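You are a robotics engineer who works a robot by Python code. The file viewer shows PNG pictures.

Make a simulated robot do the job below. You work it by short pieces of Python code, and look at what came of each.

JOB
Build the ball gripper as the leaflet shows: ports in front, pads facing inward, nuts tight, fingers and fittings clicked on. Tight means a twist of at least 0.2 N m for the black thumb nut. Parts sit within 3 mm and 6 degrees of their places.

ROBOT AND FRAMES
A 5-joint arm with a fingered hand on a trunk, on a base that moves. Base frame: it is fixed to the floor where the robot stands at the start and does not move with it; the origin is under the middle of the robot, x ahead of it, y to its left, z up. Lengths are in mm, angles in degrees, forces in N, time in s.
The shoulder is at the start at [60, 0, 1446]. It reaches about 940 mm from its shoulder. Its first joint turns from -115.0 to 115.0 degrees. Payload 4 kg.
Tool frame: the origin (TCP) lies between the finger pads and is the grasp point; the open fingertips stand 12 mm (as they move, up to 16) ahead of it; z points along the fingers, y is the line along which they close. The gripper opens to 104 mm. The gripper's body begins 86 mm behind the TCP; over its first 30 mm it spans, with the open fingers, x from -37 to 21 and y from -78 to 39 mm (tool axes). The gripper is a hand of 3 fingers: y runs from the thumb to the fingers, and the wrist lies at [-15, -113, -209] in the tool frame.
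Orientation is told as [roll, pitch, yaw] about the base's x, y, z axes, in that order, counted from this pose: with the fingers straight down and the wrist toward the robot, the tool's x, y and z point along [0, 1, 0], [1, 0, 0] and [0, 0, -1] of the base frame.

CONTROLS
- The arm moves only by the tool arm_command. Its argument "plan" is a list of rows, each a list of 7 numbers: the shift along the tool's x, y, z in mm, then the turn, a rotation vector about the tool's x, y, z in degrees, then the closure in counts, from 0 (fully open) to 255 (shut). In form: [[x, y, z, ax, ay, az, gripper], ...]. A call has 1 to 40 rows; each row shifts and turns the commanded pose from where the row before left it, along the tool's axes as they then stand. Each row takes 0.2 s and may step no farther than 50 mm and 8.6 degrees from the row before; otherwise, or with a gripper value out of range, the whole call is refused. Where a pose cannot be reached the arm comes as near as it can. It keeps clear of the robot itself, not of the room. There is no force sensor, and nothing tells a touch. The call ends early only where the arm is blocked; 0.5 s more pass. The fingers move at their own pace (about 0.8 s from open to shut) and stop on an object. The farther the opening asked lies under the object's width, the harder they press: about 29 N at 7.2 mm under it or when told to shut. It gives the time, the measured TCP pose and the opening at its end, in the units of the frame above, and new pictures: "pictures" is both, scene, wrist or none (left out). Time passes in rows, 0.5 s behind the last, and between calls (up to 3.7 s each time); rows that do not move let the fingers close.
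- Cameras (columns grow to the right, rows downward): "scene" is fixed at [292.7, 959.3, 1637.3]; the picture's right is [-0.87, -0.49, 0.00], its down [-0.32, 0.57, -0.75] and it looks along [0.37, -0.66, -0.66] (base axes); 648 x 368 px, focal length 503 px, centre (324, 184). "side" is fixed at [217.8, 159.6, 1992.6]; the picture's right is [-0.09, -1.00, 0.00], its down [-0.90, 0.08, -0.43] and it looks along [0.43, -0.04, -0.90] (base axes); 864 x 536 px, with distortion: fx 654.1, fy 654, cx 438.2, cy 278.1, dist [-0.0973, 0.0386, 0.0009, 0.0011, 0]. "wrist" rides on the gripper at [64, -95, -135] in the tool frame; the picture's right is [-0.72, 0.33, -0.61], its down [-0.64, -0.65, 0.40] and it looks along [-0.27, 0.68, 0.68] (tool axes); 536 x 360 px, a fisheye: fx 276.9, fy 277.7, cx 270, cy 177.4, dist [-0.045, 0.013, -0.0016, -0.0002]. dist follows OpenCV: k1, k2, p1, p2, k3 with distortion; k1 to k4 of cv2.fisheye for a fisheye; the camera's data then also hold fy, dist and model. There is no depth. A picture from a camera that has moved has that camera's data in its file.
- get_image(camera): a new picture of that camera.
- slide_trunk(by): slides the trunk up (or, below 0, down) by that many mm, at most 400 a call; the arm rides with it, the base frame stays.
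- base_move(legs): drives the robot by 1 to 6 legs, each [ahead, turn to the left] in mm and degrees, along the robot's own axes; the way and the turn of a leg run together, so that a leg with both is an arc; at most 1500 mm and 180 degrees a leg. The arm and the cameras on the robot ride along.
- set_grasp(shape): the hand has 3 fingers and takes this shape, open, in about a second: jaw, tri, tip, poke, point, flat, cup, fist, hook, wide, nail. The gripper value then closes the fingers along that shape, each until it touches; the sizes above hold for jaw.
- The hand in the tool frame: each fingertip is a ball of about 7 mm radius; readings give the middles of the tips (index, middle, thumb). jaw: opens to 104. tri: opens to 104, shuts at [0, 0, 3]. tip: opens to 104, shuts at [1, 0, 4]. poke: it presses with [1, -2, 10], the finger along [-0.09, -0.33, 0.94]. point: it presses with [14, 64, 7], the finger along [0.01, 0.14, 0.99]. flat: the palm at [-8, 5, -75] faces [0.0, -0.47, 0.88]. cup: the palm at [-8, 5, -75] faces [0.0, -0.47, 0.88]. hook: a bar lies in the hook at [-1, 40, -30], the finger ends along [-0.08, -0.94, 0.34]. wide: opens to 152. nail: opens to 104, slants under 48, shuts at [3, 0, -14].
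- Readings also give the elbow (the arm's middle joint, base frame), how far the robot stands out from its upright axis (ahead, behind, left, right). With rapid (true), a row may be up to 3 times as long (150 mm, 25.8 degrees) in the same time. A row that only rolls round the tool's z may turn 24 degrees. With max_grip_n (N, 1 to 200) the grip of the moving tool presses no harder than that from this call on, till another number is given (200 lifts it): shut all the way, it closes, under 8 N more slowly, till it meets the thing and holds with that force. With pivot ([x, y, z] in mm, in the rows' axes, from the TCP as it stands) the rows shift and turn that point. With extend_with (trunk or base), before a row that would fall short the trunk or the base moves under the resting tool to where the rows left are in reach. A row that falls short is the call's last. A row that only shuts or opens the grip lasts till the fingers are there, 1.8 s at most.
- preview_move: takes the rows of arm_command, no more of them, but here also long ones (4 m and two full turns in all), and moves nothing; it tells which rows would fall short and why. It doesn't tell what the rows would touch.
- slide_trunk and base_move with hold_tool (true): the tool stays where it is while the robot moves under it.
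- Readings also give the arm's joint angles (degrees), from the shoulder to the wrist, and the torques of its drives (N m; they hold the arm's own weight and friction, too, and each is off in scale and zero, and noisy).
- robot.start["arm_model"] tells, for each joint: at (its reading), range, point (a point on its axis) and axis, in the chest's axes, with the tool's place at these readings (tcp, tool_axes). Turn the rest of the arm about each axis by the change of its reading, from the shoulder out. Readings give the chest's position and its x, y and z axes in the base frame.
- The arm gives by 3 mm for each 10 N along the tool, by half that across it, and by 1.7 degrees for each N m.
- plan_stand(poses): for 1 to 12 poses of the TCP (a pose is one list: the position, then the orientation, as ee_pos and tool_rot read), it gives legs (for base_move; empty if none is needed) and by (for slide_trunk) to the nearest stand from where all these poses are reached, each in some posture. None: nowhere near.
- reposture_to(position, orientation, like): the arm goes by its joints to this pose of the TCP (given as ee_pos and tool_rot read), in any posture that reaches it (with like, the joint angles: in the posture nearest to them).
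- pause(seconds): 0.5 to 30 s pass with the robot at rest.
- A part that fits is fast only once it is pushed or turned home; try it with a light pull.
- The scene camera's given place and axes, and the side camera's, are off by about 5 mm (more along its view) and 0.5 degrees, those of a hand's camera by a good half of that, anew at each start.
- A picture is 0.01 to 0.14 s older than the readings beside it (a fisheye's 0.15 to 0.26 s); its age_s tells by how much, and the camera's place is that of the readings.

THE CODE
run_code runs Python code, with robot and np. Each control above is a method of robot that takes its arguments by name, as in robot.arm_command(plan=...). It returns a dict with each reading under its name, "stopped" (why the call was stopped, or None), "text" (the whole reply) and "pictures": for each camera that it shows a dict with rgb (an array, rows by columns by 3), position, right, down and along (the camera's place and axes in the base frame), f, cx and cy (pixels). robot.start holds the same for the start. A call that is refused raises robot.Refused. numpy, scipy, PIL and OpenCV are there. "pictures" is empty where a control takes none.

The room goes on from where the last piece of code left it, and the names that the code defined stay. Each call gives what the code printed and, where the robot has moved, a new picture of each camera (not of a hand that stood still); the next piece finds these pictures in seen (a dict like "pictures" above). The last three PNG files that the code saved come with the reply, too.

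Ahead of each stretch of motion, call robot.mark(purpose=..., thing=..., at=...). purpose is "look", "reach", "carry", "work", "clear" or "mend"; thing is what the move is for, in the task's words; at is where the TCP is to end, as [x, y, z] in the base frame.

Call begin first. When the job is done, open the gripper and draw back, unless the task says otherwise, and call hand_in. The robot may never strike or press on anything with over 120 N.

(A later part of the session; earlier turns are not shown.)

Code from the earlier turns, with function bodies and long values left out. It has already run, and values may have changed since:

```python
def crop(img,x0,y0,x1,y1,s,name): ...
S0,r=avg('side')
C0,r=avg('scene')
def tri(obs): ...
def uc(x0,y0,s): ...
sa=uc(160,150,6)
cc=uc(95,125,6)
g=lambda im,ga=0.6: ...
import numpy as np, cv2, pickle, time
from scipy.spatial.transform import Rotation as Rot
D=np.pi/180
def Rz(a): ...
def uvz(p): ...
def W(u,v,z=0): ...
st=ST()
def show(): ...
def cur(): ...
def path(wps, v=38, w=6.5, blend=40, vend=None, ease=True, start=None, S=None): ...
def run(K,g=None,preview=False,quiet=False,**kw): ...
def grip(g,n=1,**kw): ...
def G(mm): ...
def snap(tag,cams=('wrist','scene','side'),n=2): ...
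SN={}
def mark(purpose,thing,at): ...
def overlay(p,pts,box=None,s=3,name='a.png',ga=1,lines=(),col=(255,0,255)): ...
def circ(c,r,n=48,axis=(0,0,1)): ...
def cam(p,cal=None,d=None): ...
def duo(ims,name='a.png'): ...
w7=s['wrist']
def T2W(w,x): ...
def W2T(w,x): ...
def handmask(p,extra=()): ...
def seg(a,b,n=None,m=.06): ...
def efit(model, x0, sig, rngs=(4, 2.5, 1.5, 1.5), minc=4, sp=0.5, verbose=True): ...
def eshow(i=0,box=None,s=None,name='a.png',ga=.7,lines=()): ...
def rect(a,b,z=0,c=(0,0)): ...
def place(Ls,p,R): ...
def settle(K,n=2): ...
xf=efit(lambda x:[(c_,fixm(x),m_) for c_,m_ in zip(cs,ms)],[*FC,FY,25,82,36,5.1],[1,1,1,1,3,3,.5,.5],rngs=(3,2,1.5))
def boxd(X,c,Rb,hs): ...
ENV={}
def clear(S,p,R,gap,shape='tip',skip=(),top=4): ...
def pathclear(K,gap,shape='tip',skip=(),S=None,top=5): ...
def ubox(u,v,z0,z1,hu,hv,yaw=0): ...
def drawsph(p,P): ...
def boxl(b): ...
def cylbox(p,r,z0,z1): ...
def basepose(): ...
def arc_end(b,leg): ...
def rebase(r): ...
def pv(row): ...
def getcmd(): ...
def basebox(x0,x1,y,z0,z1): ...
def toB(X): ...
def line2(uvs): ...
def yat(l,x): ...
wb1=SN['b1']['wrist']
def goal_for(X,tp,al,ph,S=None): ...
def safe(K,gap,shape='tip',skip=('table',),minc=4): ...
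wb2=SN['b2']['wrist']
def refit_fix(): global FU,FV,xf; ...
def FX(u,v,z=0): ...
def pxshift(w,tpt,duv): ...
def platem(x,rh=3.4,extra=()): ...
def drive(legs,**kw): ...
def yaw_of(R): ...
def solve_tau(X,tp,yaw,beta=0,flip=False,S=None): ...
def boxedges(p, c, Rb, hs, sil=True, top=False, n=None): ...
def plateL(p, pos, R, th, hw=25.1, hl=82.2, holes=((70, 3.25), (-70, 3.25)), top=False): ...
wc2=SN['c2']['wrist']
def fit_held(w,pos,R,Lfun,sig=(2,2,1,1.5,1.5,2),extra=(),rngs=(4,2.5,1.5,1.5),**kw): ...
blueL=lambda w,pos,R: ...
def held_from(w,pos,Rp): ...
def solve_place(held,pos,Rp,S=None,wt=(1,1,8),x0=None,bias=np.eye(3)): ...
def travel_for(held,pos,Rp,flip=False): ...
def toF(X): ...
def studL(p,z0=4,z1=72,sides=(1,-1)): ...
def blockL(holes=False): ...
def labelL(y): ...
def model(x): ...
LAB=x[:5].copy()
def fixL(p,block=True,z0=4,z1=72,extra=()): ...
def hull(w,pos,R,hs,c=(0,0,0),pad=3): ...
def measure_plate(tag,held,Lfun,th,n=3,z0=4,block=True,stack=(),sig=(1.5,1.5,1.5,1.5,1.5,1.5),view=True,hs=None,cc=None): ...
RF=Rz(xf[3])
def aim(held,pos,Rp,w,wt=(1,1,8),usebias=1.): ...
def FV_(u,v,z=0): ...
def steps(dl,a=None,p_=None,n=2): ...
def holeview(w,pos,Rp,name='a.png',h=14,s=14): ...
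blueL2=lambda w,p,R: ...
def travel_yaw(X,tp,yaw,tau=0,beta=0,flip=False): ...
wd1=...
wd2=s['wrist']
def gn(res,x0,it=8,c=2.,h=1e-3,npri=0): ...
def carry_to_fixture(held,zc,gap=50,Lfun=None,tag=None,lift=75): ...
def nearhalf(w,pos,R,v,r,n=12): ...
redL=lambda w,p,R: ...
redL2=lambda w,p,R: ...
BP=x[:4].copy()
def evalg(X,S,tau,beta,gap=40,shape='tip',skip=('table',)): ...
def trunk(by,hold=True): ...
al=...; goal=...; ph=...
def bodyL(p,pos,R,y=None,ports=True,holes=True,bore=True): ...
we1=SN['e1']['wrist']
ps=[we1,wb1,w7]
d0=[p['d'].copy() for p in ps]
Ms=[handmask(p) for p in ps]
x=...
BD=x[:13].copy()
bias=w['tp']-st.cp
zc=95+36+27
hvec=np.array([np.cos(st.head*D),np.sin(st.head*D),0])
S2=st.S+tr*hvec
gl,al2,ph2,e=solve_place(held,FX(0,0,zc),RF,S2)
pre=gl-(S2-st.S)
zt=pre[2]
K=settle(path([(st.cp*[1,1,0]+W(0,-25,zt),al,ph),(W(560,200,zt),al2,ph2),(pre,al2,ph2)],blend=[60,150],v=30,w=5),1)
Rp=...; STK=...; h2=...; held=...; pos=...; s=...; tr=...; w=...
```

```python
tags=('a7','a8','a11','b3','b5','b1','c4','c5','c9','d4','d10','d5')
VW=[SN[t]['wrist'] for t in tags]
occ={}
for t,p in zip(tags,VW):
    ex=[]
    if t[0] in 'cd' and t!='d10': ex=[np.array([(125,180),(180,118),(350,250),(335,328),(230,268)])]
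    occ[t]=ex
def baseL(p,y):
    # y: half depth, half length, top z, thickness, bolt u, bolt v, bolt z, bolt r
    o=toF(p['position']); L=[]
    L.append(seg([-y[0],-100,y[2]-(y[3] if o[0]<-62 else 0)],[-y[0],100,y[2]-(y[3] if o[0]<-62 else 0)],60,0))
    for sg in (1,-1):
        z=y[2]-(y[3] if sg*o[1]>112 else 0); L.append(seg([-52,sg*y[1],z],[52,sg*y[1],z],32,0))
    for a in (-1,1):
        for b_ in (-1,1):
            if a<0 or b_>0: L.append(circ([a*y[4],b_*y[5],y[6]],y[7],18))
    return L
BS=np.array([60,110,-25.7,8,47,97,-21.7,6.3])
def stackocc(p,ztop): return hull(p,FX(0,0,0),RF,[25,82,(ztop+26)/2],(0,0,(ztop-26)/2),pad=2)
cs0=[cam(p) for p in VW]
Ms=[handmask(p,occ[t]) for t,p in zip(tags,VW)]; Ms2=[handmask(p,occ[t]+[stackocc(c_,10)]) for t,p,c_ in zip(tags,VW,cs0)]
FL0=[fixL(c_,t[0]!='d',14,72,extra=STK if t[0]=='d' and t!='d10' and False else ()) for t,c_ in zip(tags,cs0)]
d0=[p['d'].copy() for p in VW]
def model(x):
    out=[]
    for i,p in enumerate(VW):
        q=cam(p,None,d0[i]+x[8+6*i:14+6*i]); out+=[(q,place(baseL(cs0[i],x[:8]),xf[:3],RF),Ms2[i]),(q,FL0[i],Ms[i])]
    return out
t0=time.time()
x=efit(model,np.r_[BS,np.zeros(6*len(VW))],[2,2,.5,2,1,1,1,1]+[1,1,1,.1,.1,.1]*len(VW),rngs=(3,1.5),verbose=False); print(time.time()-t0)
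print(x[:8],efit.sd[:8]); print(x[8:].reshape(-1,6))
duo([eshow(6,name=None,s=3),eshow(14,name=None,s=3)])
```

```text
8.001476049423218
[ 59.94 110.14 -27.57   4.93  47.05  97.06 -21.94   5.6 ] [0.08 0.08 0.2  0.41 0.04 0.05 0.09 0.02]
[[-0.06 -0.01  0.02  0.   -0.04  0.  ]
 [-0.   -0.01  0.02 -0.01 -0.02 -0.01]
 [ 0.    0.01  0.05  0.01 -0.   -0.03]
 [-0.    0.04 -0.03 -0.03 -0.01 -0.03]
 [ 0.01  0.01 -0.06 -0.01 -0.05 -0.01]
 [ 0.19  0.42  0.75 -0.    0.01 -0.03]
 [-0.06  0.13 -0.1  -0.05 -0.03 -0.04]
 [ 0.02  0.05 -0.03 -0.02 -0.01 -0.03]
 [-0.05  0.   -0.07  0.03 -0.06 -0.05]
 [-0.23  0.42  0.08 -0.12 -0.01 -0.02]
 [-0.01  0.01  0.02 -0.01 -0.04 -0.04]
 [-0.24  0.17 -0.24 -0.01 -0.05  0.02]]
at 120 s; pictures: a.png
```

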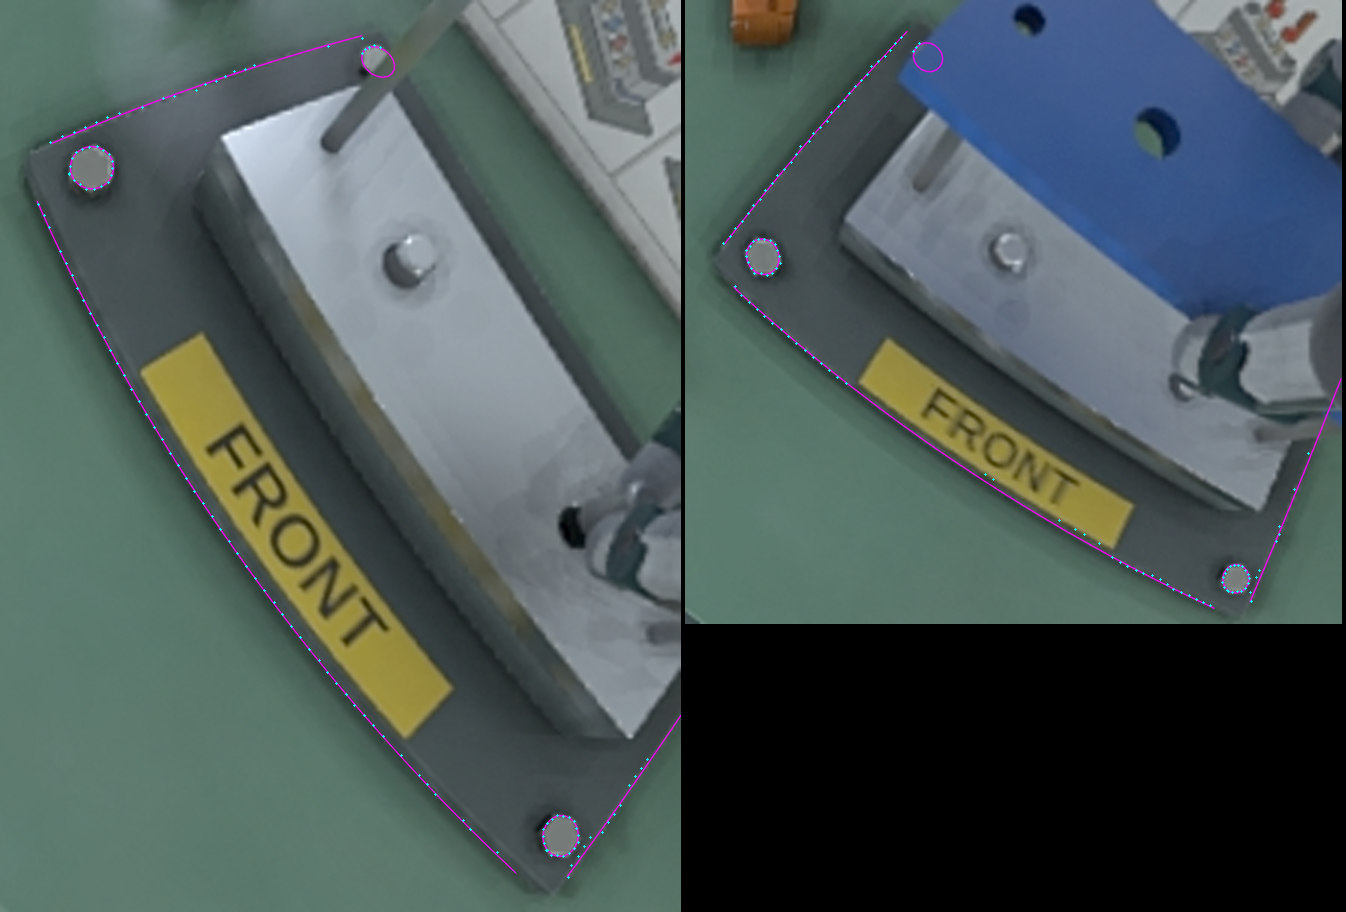

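```python
BS=x[:8].copy()
for i,p in enumerate(VW): p['d']=d0[i]+x[8+6*i:14+6*i]
def boltL(): return [circ([a*BS[4],b_*BS[5],BS[6]],BS[7],24) for a,b_ in ((-1,-1),(-1,1),(1,1),(1,-1))]
st.ztop=10.5; st.ledge=False
def locfix(p,extra=(),more=(),sig=(1.5,1.5,1.5,.1,.1,.1),verbose=True):
    p.pop('d',None); c_=cam(p)
    base=place(boltL()+rect(LAB[2],LAB[3],LAB[4],LAB[:2]),xf[:3],RF)
    oc=[stackocc(c_,st.ztop)]+([hull(c_,FX(0,0,0),RF,[13,60,20],(-38,0,30),pad=2)] if st.ledge else [])
    m1=handmask(p,list(extra)+oc); m2=handmask(p,list(extra))
    L2_=(studL(c_,st.ztop+4,73) if st.ztop<65 else [])+list(more)
    p['d']=efit(lambda d:[(cam(p,None,d),base,m1)]+([(cam(p,None,d),L2_,m2)] if L2_ else []),np.zeros(6),sig,rngs=(4,2.5,1.5,1.5),verbose=verbose)
    return cam(p)
def measure(tag,held,Lfun,th,hs=None,cc=None,sig=(1.5,1.5,1.5,1.5,1.5,1.5),view=False,more=(),rngs=(3,2,1.5,1.5)):
    s=snap(tag,('wrist',),n=3) if tag not in SN else SN[tag]; p=s['wrist']; p.pop('d',None); w=cam(p)
    pos,Rp=fit_held(w,T2W(w,held[0]),w['tR']@held[1],Lfun,sig=sig,rngs=rngs)
    h2=held_from(w,pos,Rp); i1=eshow(0,name=None,s=3) if view else None
    w=locfix(p,[hull(w,pos,Rp,hs or [25,82,th/2],cc or (0,0,-th/2))],more)
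    pos,Rp=T2W(w,h2[0]),w['tR']@h2[1]
    print('held',h2[0],'d',h2[0]-held[0],Rot.from_matrix(h2[1]@held[1].T).as_rotvec()/D)
    print('part in fixture',toF(pos),'rot',Rot.from_matrix(RF.T@Rp).as_rotvec()/D,'holes(bottom) L',toF(pos+Rp@[0,70,-th])-[0,70,94.5],'R',toF(pos+Rp@[0,-70,-th])-[0,-70,94.5],'true-cmd',toF(w['tp'])-toF(st.cp))
    if view: duo([i1,eshow(0,name=None,s=3)])
    return w,h2,pos,Rp
bk=dict(hs=[38,82,18],cc=(-13,0,-18))
w,held,pos,Rp=measure('e5',held,bodyL,36,**bk)
print('ideal base travel',travel_for(held,FX(0,0,140),RF))
gl,al,ph=aim(held,FX(0,0,94.5+36+4.5),RF,w)
run(settle(path([(gl+[0,0,12],al,ph),(gl,al,ph)],v=9,blend=8)))
w,held,pos,Rp=measure('e6',held,bodyL,36,view=True,**bk)
```

```text
efit [0. 0. 0. 0. 0. 0.] sd [0.06 0.08 0.12 0.09 0.14 0.07] n 239 med|e| 0.22
efit [-1.11  3.03  1.31  0.02  0.02  0.01] sd [0.31 0.3  0.38 0.09 0.1  0.05] n 136 med|e| 0.06
held [-3.05 -2.05 -0.6 ] d [ 0. -0. -0.] [ 0.  0. -0.]
part in fixture [ -2.4   20.96 156.72] rot [0.84 0.26 1.65] holes(bottom) L [-4.58 21.45 27.26] R [-0.56 21.52 25.19] true-cmd [0.54 1.65 1.15]
ideal base travel 1.6667616307263775
aim: move [  2.49 -21.03 -21.74] al,ph 38.828216409721925 -22.174125628309074 rest rot [ 0.18 -0.06  0.  ]
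t 122.0 stop=None p [593.5  72.2 966.2] uvz [554.98 222.38 966.2 ] err(uvz) [ 1.26  0.11 -0.22] erot [-0.11 -0.09  0.13] gap 36.8
   al,ph,psi,off [ 38.95 -22.41 -32.99   0.09] S [ 154.61  352.13 1345.01] head 75.9 q [108.8  50.7 132.8 -42.4 -22.1] tq [ -0.51 -17.64  -2.54  -1.46   0.04] tips [[5.5, 26.2, 4.1], [-10.6, 27.2, 3.8], [-0.5, -32.0, 2.2]]
efit [ 0.01  0.01 -0.02 -0.03 -0.02  0.03] sd [0.06 0.08 0.11 0.09 0.13 0.07] n 242 med|e| 0.20
efit [-0.77  1.48  1.54  0.03 -0.01 -0.11] sd [0.26 0.26 0.26 0.09 0.09 0.05] n 153 med|e| 0.05
held [-3.04 -2.04 -0.58] d [0.01 0.   0.02] [-0.04 -0.02 -0.02]
part in fixture [ -0.42  -0.28 135.15] rot [ 0.04 -0.3  -0.24] holes(bottom) L [ 0.06 -0.26  4.7 ] R [-0.52 -0.26  4.6 ] true-cmd [0.13 1.34 1.32]
at 122 s; pictures: scene, wrist, side, a.png
```

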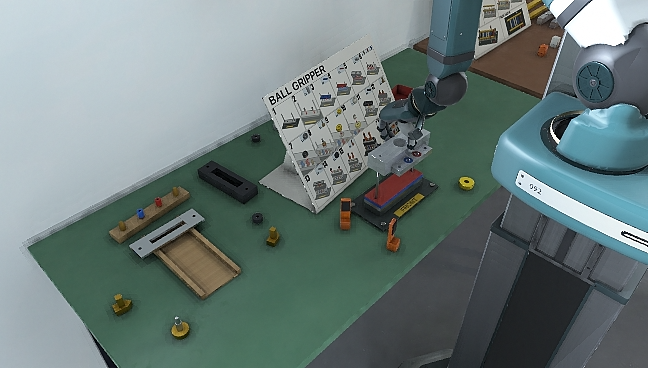

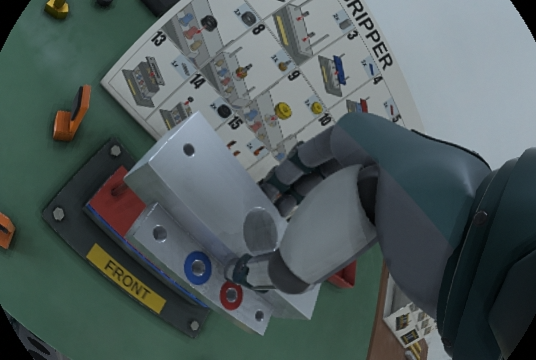

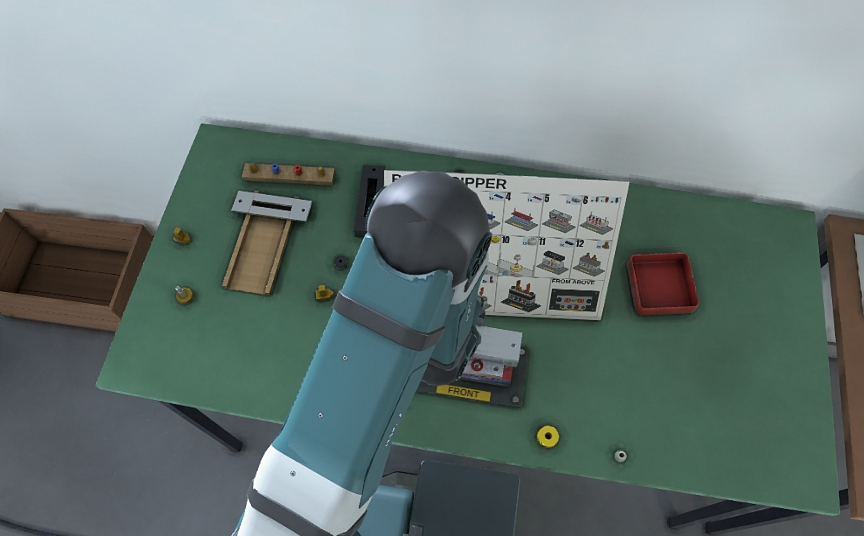

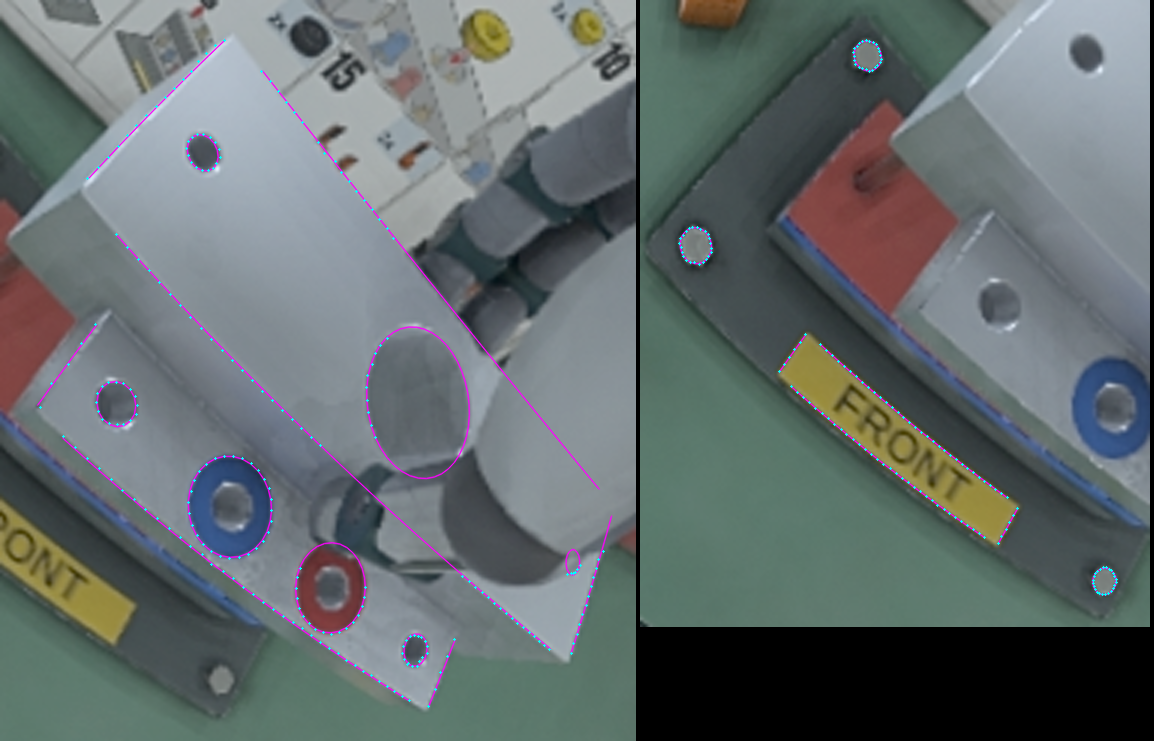

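```python
run(steps([(.3,.1,-1.5),(.3,.1,-3.5),(.3,.1,-5.5),(.3,.1,-7.5),(.3,.1,-10)]))
w,held,pos,Rp=measure('e7',held,bodyL,36,**bk)
```

```text
t 124.2 stop=None p [593.2  74.  956.2] uvz [554.23 224.04 956.2 ] err(uvz) [ 0.2   1.67 -0.22] erot [ 0.09 -0.13  0.11] gap 36.5
   al,ph,psi,off [ 38.92 -22.2  -32.78   0.04] S [ 154.52  352.1  1345.01] head 75.9 q [108.6  52.6 131.9 -43.5 -22. ] tq [ -0.45 -16.91  -2.19  -1.49   0.04] tips [[5.5, 26.2, 4.1], [-10.6, 27.2, 3.8], [-0.5, -32.0, 2.2]]
efit [ 0.01  0.05 -0.09 -0.11  0.13 -0.09] sd [0.06 0.08 0.12 0.1  0.14 0.07] n 240 med|e| 0.21
efit [ 0.58  0.46  1.64  0.03 -0.03 -0.05] sd [0.24 0.25 0.25 0.09 0.09 0.05] n 153 med|e| 0.09
held [-2.97 -2.05 -0.5 ] d [ 0.07 -0.01  0.08] [ 0.11 -0.14  0.07]
part in fixture [  0.39   0.79 125.15] rot [ 0.   -0.24 -0.27] holes(bottom) L [ 0.88  0.79 -5.35] R [ 0.21  0.79 -5.35] true-cmd [0.65 2.27 1.42]
at 124 s; pictures: scene, wrist, side
```

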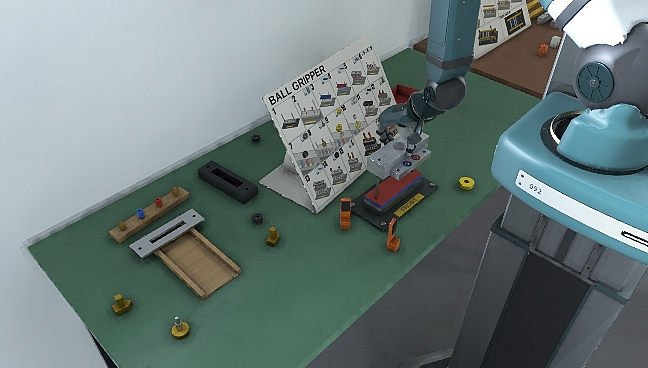

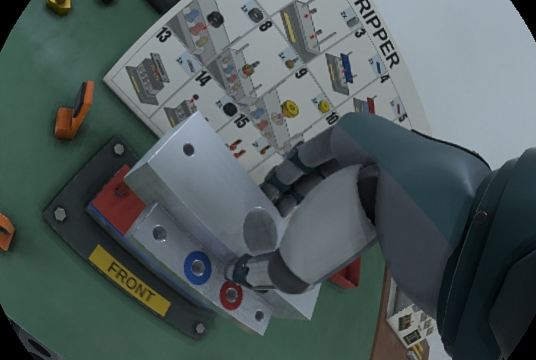

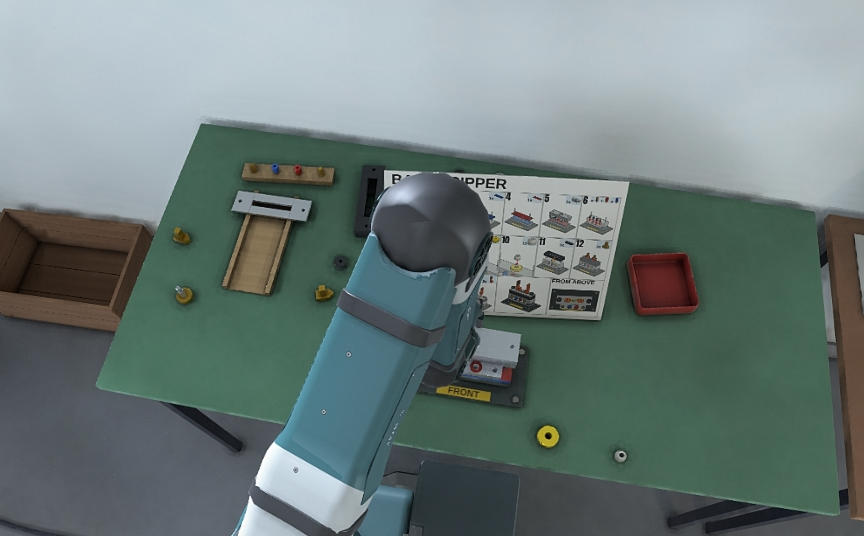

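```python
k=cur()
run(settle(path([(st.cp+FV_(0,.3,-36),k[3],k[4])],v=8),1))
h0=held
bodyL2=lambda w,p,R:bodyL(w,p,R,holes=False)
w,held,pos,Rp=measure('e8',held,bodyL2,36,**bk)
if np.linalg.norm(held[0]-h0[0])<.8 and st.tq[5]<-1.1 and (w['tp']-st.cp)[2]<2.5:
    dz=toF(pos)[2]-46.5
    K=path([(st.cp+FV_(0,0,-dz+2),k[3],k[4])],v=9)
    K=np.vstack([K,steps([(0,0,-dz),(0,0,-dz-1.5)])])
    run(K)
    w,held,pos,Rp=measure('e9',held,bodyL2,36,view=True,**bk)
```

```text
t 126.0 stop=None p [593.6  72.8 920.7] uvz [554.92 222.99 920.7 ] err(uvz) [0.9  0.32 0.28] erot [ 0.08 -0.02  0.07] gap 36.5
   al,ph,psi,off [ 38.83 -22.31 -32.9    0.09] S [ 154.43  352.08 1345.01] head 75.9 q [108.6  59.5 127.9 -46.3 -22.1] tq [ -0.23 -18.56  -2.09  -1.63   0.05] tips [[5.5, 26.2, 4.1], [-11.3, 27.5, 4.0], [-0.5, -32.0, 2.2]]
efit [-0.06 -0.16 -0.17 -0.26  0.08 -0.07] sd [0.06 0.08 0.11 0.1  0.13 0.07] n 222 med|e| 0.21
efit [ 0.42  1.74  1.14  0.05 -0.05 -0.02] sd [0.18 0.19 0.21 0.09 0.09 0.05] n 153 med|e| 0.07
held [-3.1  -2.06 -0.3 ] d [-0.13 -0.01  0.2 ] [ 0.03 -0.27  0.06]
part in fixture [ 0.58  0.75 88.98] rot [-0.25 -0.13 -0.31] holes(bottom) L [  1.05   0.59 -41.82] R [  0.29   0.6  -41.22] true-cmd [0.85 2.11 1.42]
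t 128.3 stop=None p [592.   74.3 878.6] uvz [552.99 224.02 878.6 ] err(uvz) [-1.03  1.36  2.16] erot [-0.02 -0.22  0.07] gap 37.2
   al,ph,psi,off [ 39.05 -22.24 -32.8   -0.  ] S [ 154.32  352.05 1345.11] head 75.9 q [108.6  67.1 123.1 -49.2 -22.1] tq [  0.67 -13.83   0.93  -0.14   0.02] tips [[5.5, 26.2, 4.1], [-11.3, 27.5, 4.0], [-0.5, -32.0, 2.2]]
efit [ 0.19 -0.37  0.04  0.07 -0.12  0.22] sd [0.06 0.09 0.12 0.11 0.13 0.07] n 216 med|e| 0.23
efit [ 0.55  0.85  1.03  0.05 -0.06  0.02] sd [0.09 0.13 0.18 0.08 0.07 0.05] n 113 med|e| 0.13
held [-3.41 -1.78 -0.26] d [-0.31  0.28  0.04] [-0.15  0.1  -0.19]
part in fixture [-0.71  0.65 46.81] rot [-0.25 -0.45 -0.05] holes(bottom) L [ -0.36   0.5  -83.99] R [ -0.49   0.5  -83.39] true-cmd [-0.72  2.32  3.19]
at 128 s; pictures: scene, wrist, side, a.png
```

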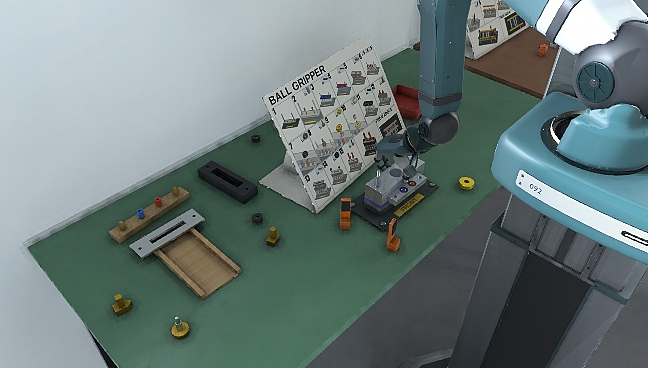

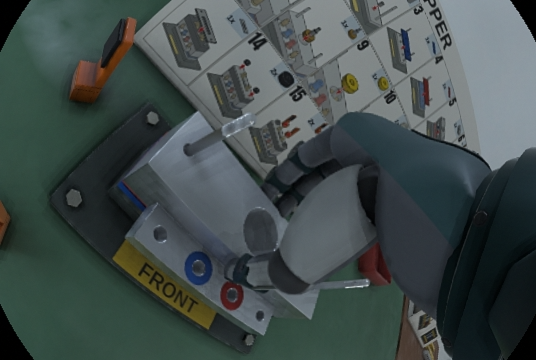

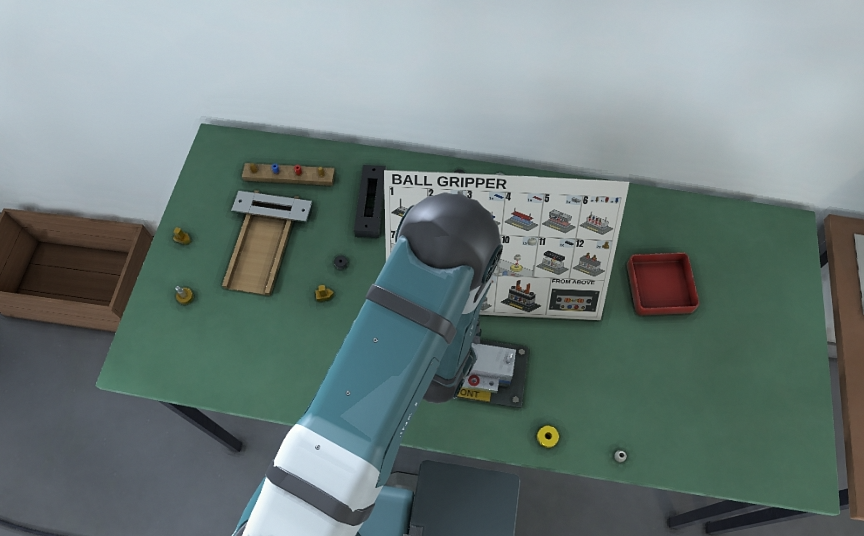

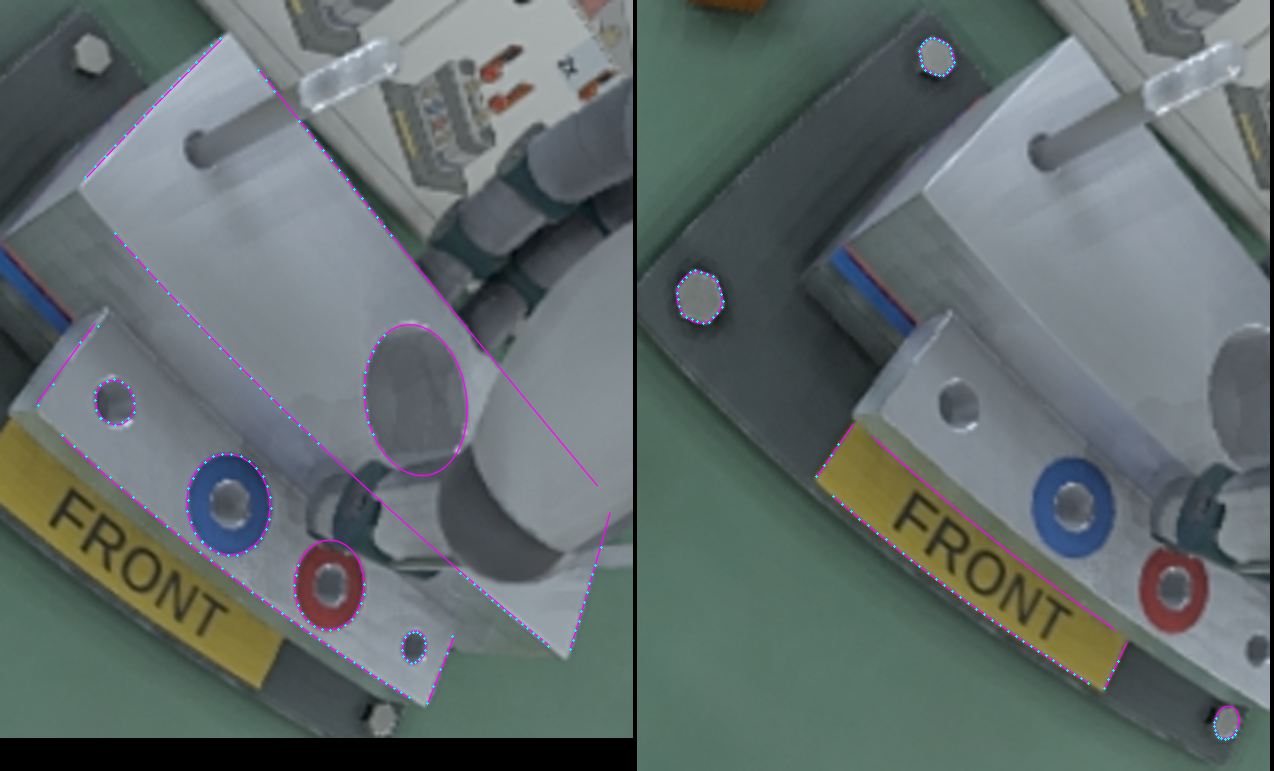

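```python
mark('clear','valve body',st.cp+[0,0,85])
run(steps([(0,0,1.5)],n=3),g=[G(50),G(66),G(66),G(66)])
st.ztop=46.5; st.ledge=True
s=snap('e10',('wrist','scene'),n=3); w=locfix(s['wrist'])
pos,Rp=fit_held(w,FX(0,0,46.5),RF,bodyL2,sig=(1,1,1,.3,.3,.5),rngs=(3,1.5,1.5)); print('seated',toF(pos),Rot.from_matrix(RF.T@Rp).as_rotvec()/D)
BODY=np.r_[pos,yaw_of(Rp)-90]; print(BODY)
del ENV['body']
# fittings as seen in earlier pictures
ims=[]
for tg,b_ in (('d2',(240,40,330,110)),('d1',(240,55,330,125)),('c2',(275,30,365,110))):
    ims.append(overlay(cam(SN[tg]['wrist']),[],b_,6,None,.7))
duo(ims)
crop(g(wb2['rgb'],.7),280,0,360,110,8,'b.png')
```

```text
t 129.8 stop=None p [591.2  71.6 878.2] uvz [552.91 221.21 878.2 ] err(uvz) [-1.11 -1.46  0.26] erot [-0.03 -0.02 -0.03] gap 66.5
   al,ph,psi,off [ 38.86 -22.56 -33.26   0.17] S [ 154.06  352.29 1345.  ] head 75.9 q [108.8  67.1 123.1 -49.1 -22.2] tq [ -0.44 -15.73  -0.85  -0.63   0.04] tips [[5.8, 39.6, 3.5], [-11.3, 40.6, 3.5], [0.2, -41.8, 3.1]]
efit [-0.21  2.28  0.91  0.01 -0.05  0.  ] sd [0.08 0.08 0.17 0.06 0.07 0.04] n 134 med|e| 0.14
efit [-0.42  0.78  0.33 -0.21 -0.18 -0.03] sd [0.06 0.08 0.11 0.1  0.12 0.07] n 212 med|e| 0.18
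seated [-0.61  0.65 46.83] [-0.16 -0.23 -0.03]
[590.08  72.45 880.72 -14.89]
at 130 s; pictures: scene, wrist, side, a.png, b.png
```

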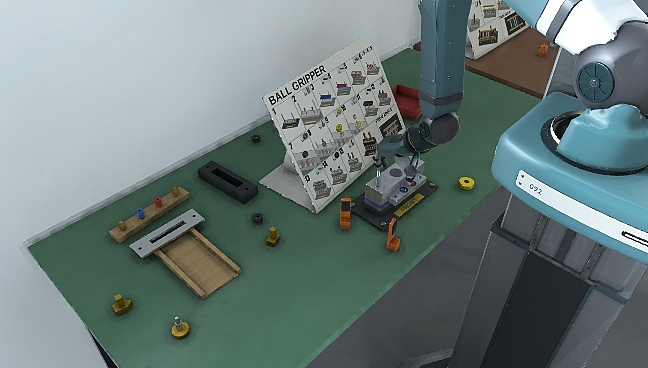

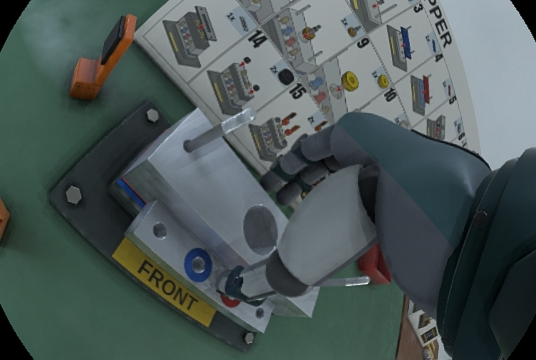

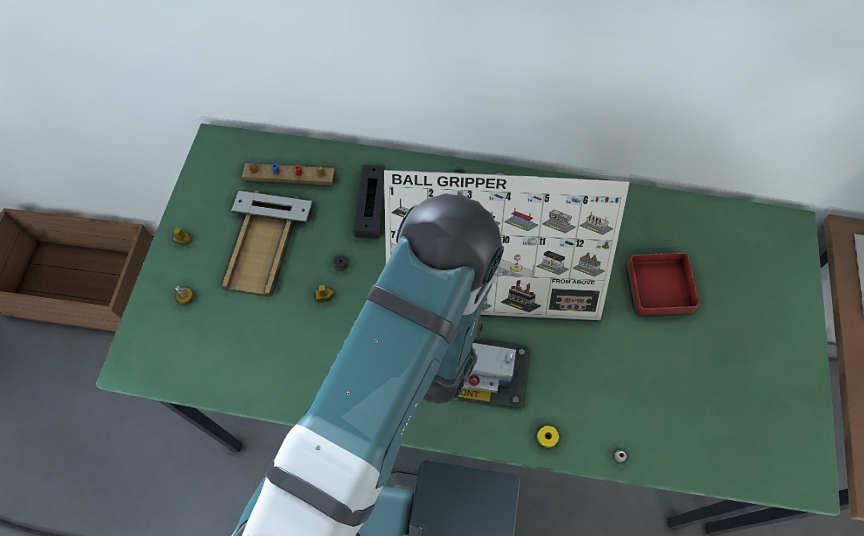

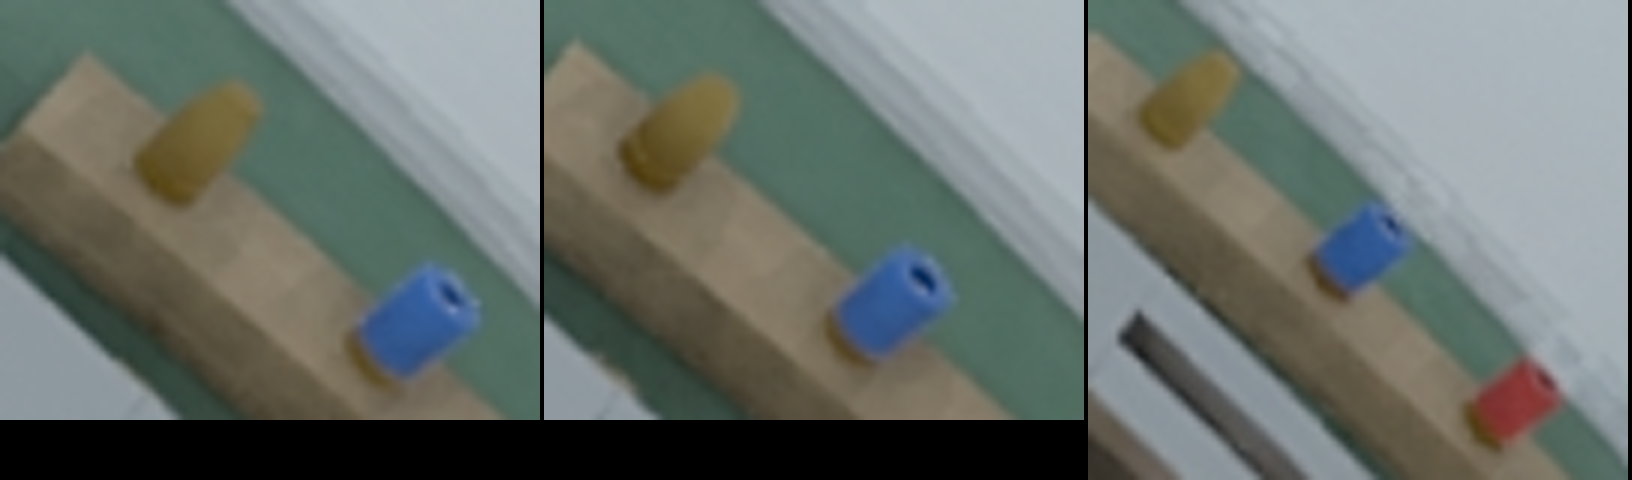

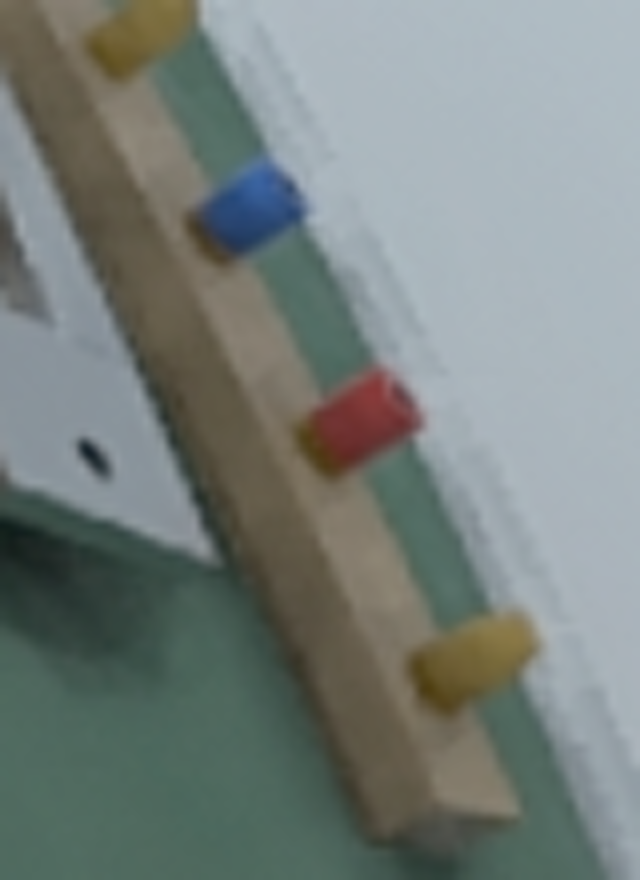

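```python
wd2.pop('d',None); wd2['d']=np.array([0.7,1.3,1.5,0,0,0])
cS=cam(S0); cC=cam(C0); fz=uc(280,0,8)
FT={}
obs={'silL':[(cS,sa(557,93)),(cC,cc(156,584)),(cam(wd1),uc(240,55,6)(722-544,92)),(cam(wc2),uc(275,30,6)(1225-1088,65))],
'blue':[(cS,sa(688,97)),(cC,cc(270,514)),(cam(wd1),uc(240,55,6)(922-544,272)),(cam(wc2),uc(275,30,6)(1391-1088,224)),(cam(wb2),fz(288,185))],
'red':[(cS,sa(825,105)),(cC,cc(376,444)),(cam(wc2),uc(275,30,6)(1545-1088,378)),(cam(wb2),fz(402,396))],
'silR':[(cS,sa(961,112)),(cC,cc(482,380)),(cam(wb2),fz(528,632))]}
for k,o in obs.items():
    X,e=tri(o); FT[k]=X; print(k,X,uvz(X),e)
s=snap('e11',('scene','side'),n=2)
c=cam(s['scene']); sd=cam(s['side'])
L=boxl(basebox(-266,-66,150,200,1000))
i1=overlay(c,[],(400,0,648,368),2.5,None,.7,L+boxl(basebox(-66,150,150,1120,1220)))
L=boxl(basebox(-266,-66,150,1000,1550))
i2=overlay(sd,[],(200,380,600,536),2.5,None,.7,L)
duo([i1,i2])
```

```text
silL [1073.77  488.3   836.7 ] [912.11 747.98 836.7 ] [-0.57 -0.5   0.05 -0.06 -0.26  1.08  0.24  0.28]
blue [1066.99  439.34  834.82] [918.14 698.93 834.82] [ 0.16  0.04 -0.49  0.08 -0.34  1.41 -0.31  0.18  0.97 -0.49]
red [1058.81  389.72  834.54] [923.   648.87 834.54] [ 0.15  0.02 -0.16  0.35 -0.29  0.54  0.96 -0.29]
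silR [1049.19  340.16  835.44] [926.44 598.51 835.44] [ 0.34  0.45 -0.37  0.03  0.36 -0.18]
at 130 s; pictures: a.png
```

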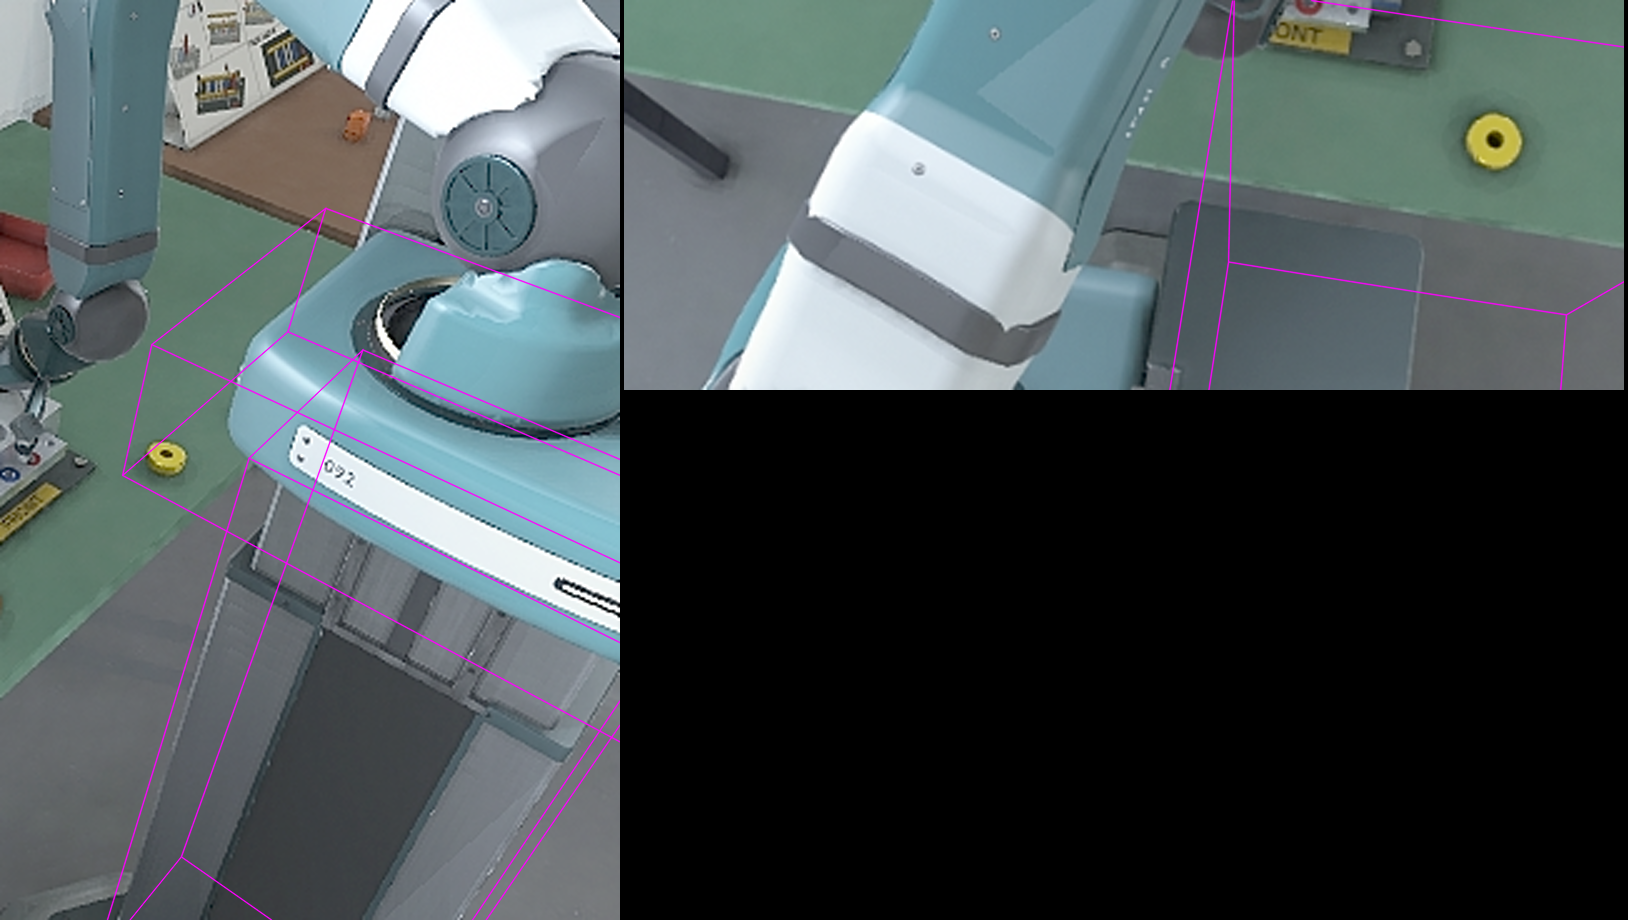

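```python
import inspect
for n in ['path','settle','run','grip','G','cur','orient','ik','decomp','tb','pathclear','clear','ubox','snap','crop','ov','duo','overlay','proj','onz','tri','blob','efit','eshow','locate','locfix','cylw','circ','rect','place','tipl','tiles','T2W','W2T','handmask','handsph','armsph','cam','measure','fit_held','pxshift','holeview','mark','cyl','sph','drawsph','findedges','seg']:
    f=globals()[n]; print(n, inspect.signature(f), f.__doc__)
snap('t0')
print(SN.keys() if hasattr(SN,'keys') else type(SN))
print(type(SN['t0']), SN['t0'].keys())
print(ENV.keys())
show()
print(st.__dict__)
```

```text
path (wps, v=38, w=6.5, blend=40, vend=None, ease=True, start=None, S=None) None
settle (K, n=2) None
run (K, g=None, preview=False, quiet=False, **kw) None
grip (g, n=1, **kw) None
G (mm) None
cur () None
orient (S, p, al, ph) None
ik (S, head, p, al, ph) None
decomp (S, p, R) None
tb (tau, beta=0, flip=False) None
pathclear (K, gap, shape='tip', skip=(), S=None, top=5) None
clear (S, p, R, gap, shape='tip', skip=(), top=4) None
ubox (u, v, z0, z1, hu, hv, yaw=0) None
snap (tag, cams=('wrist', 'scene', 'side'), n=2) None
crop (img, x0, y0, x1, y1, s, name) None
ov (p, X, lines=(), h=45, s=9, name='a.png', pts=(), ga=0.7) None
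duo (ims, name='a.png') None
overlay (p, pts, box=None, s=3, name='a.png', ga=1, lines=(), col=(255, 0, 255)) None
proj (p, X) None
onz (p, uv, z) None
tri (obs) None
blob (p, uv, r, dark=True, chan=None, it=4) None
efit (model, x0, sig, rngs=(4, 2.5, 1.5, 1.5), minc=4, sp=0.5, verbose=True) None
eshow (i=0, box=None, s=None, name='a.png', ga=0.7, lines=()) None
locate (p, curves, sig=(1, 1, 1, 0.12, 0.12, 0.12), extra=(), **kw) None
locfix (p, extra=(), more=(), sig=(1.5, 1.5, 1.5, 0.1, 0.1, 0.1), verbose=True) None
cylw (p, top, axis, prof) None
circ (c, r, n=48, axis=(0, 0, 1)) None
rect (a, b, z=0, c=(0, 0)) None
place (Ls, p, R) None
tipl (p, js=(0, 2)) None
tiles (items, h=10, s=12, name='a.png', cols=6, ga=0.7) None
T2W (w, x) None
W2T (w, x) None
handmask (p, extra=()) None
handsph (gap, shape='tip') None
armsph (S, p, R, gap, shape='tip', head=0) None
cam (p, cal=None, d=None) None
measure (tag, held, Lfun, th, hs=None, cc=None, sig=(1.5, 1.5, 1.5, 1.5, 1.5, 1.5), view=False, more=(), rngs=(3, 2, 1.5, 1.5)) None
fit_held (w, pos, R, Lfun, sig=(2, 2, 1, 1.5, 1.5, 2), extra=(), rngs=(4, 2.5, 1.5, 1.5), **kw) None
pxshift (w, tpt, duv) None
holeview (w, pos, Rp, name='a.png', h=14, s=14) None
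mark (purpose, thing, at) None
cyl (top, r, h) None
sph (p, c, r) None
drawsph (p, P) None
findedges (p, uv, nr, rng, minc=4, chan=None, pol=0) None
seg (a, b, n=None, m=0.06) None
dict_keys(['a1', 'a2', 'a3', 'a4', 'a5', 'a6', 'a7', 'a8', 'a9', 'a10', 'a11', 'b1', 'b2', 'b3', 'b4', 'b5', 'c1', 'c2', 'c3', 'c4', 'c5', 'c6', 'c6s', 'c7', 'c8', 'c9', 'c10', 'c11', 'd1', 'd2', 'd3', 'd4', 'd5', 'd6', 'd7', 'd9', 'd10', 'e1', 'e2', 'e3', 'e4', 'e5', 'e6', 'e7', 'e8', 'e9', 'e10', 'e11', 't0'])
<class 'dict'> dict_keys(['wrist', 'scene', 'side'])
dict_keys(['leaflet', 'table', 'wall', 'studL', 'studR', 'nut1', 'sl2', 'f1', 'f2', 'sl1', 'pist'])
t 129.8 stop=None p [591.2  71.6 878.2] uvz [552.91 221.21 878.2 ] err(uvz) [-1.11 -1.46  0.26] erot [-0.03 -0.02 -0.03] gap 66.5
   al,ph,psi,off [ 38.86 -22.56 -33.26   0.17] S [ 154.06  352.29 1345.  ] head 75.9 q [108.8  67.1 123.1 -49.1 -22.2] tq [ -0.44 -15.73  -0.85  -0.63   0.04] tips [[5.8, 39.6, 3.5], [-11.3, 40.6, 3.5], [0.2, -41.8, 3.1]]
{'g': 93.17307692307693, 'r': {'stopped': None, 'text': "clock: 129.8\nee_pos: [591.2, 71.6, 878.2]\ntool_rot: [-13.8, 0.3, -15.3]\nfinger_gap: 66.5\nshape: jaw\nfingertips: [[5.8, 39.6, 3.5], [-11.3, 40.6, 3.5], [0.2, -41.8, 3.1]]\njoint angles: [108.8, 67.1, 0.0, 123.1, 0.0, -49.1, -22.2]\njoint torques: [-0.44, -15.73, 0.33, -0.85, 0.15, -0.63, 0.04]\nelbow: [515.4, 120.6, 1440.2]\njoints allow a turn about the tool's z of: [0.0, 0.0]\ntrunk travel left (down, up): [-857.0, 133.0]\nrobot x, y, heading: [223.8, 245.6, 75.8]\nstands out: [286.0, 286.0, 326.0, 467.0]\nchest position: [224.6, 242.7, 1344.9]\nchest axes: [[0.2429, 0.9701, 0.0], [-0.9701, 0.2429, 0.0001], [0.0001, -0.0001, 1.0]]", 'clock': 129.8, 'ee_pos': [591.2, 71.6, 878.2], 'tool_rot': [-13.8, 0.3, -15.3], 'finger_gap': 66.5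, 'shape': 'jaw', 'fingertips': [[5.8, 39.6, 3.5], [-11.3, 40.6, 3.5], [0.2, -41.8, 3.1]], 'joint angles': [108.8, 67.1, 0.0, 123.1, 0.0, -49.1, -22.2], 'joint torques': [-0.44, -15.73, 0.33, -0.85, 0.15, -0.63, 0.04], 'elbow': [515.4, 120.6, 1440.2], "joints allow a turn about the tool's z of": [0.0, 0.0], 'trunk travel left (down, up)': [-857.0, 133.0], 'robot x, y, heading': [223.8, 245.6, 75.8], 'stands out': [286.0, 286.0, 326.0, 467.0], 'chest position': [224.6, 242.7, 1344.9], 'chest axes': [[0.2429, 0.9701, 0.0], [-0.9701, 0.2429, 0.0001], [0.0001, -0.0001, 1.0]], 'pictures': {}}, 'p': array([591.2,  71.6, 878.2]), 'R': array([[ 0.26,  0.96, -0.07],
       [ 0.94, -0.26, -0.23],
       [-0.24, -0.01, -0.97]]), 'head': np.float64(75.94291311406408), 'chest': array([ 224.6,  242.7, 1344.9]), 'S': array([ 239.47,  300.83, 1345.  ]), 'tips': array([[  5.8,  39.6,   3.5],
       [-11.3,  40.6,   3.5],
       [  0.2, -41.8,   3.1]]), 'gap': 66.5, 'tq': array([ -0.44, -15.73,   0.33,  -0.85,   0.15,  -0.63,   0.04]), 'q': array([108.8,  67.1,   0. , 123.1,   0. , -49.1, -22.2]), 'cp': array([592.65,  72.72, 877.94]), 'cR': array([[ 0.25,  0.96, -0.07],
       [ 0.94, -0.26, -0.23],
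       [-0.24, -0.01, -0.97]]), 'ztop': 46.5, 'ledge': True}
at 130 s; pictures: none, as the robot has not moved
```

```python
from PIL import Image
print(S0.keys(), S0['rgb'].shape, C0['rgb'].shape)
Image.fromarray(np.clip(S0['rgb'],0,255).astype(np.uint8)).resize((1728,1072),Image.LANCZOS).save('a.png')
Image.fromarray(np.clip(C0['rgb'],0,255).astype(np.uint8)).resize((1620,920),Image.LANCZOS).save('b.png')
Image.fromarray(np.clip(SN['t0']['wrist']['rgb'],0,255).astype(np.uint8)).resize((1608,1080),Image.LANCZOS).save('c.png')
```

```text
dict_keys(['position', 'right', 'down', 'along', 'f', 'cx', 'cy', 'fy', 'dist', 'model', 'age_s', 'rgb', 'sd', '_g', 'cam']) (536, 864, 3) (368, 648, 3)
at 130 s; pictures: a.png, b.png, c.png
```

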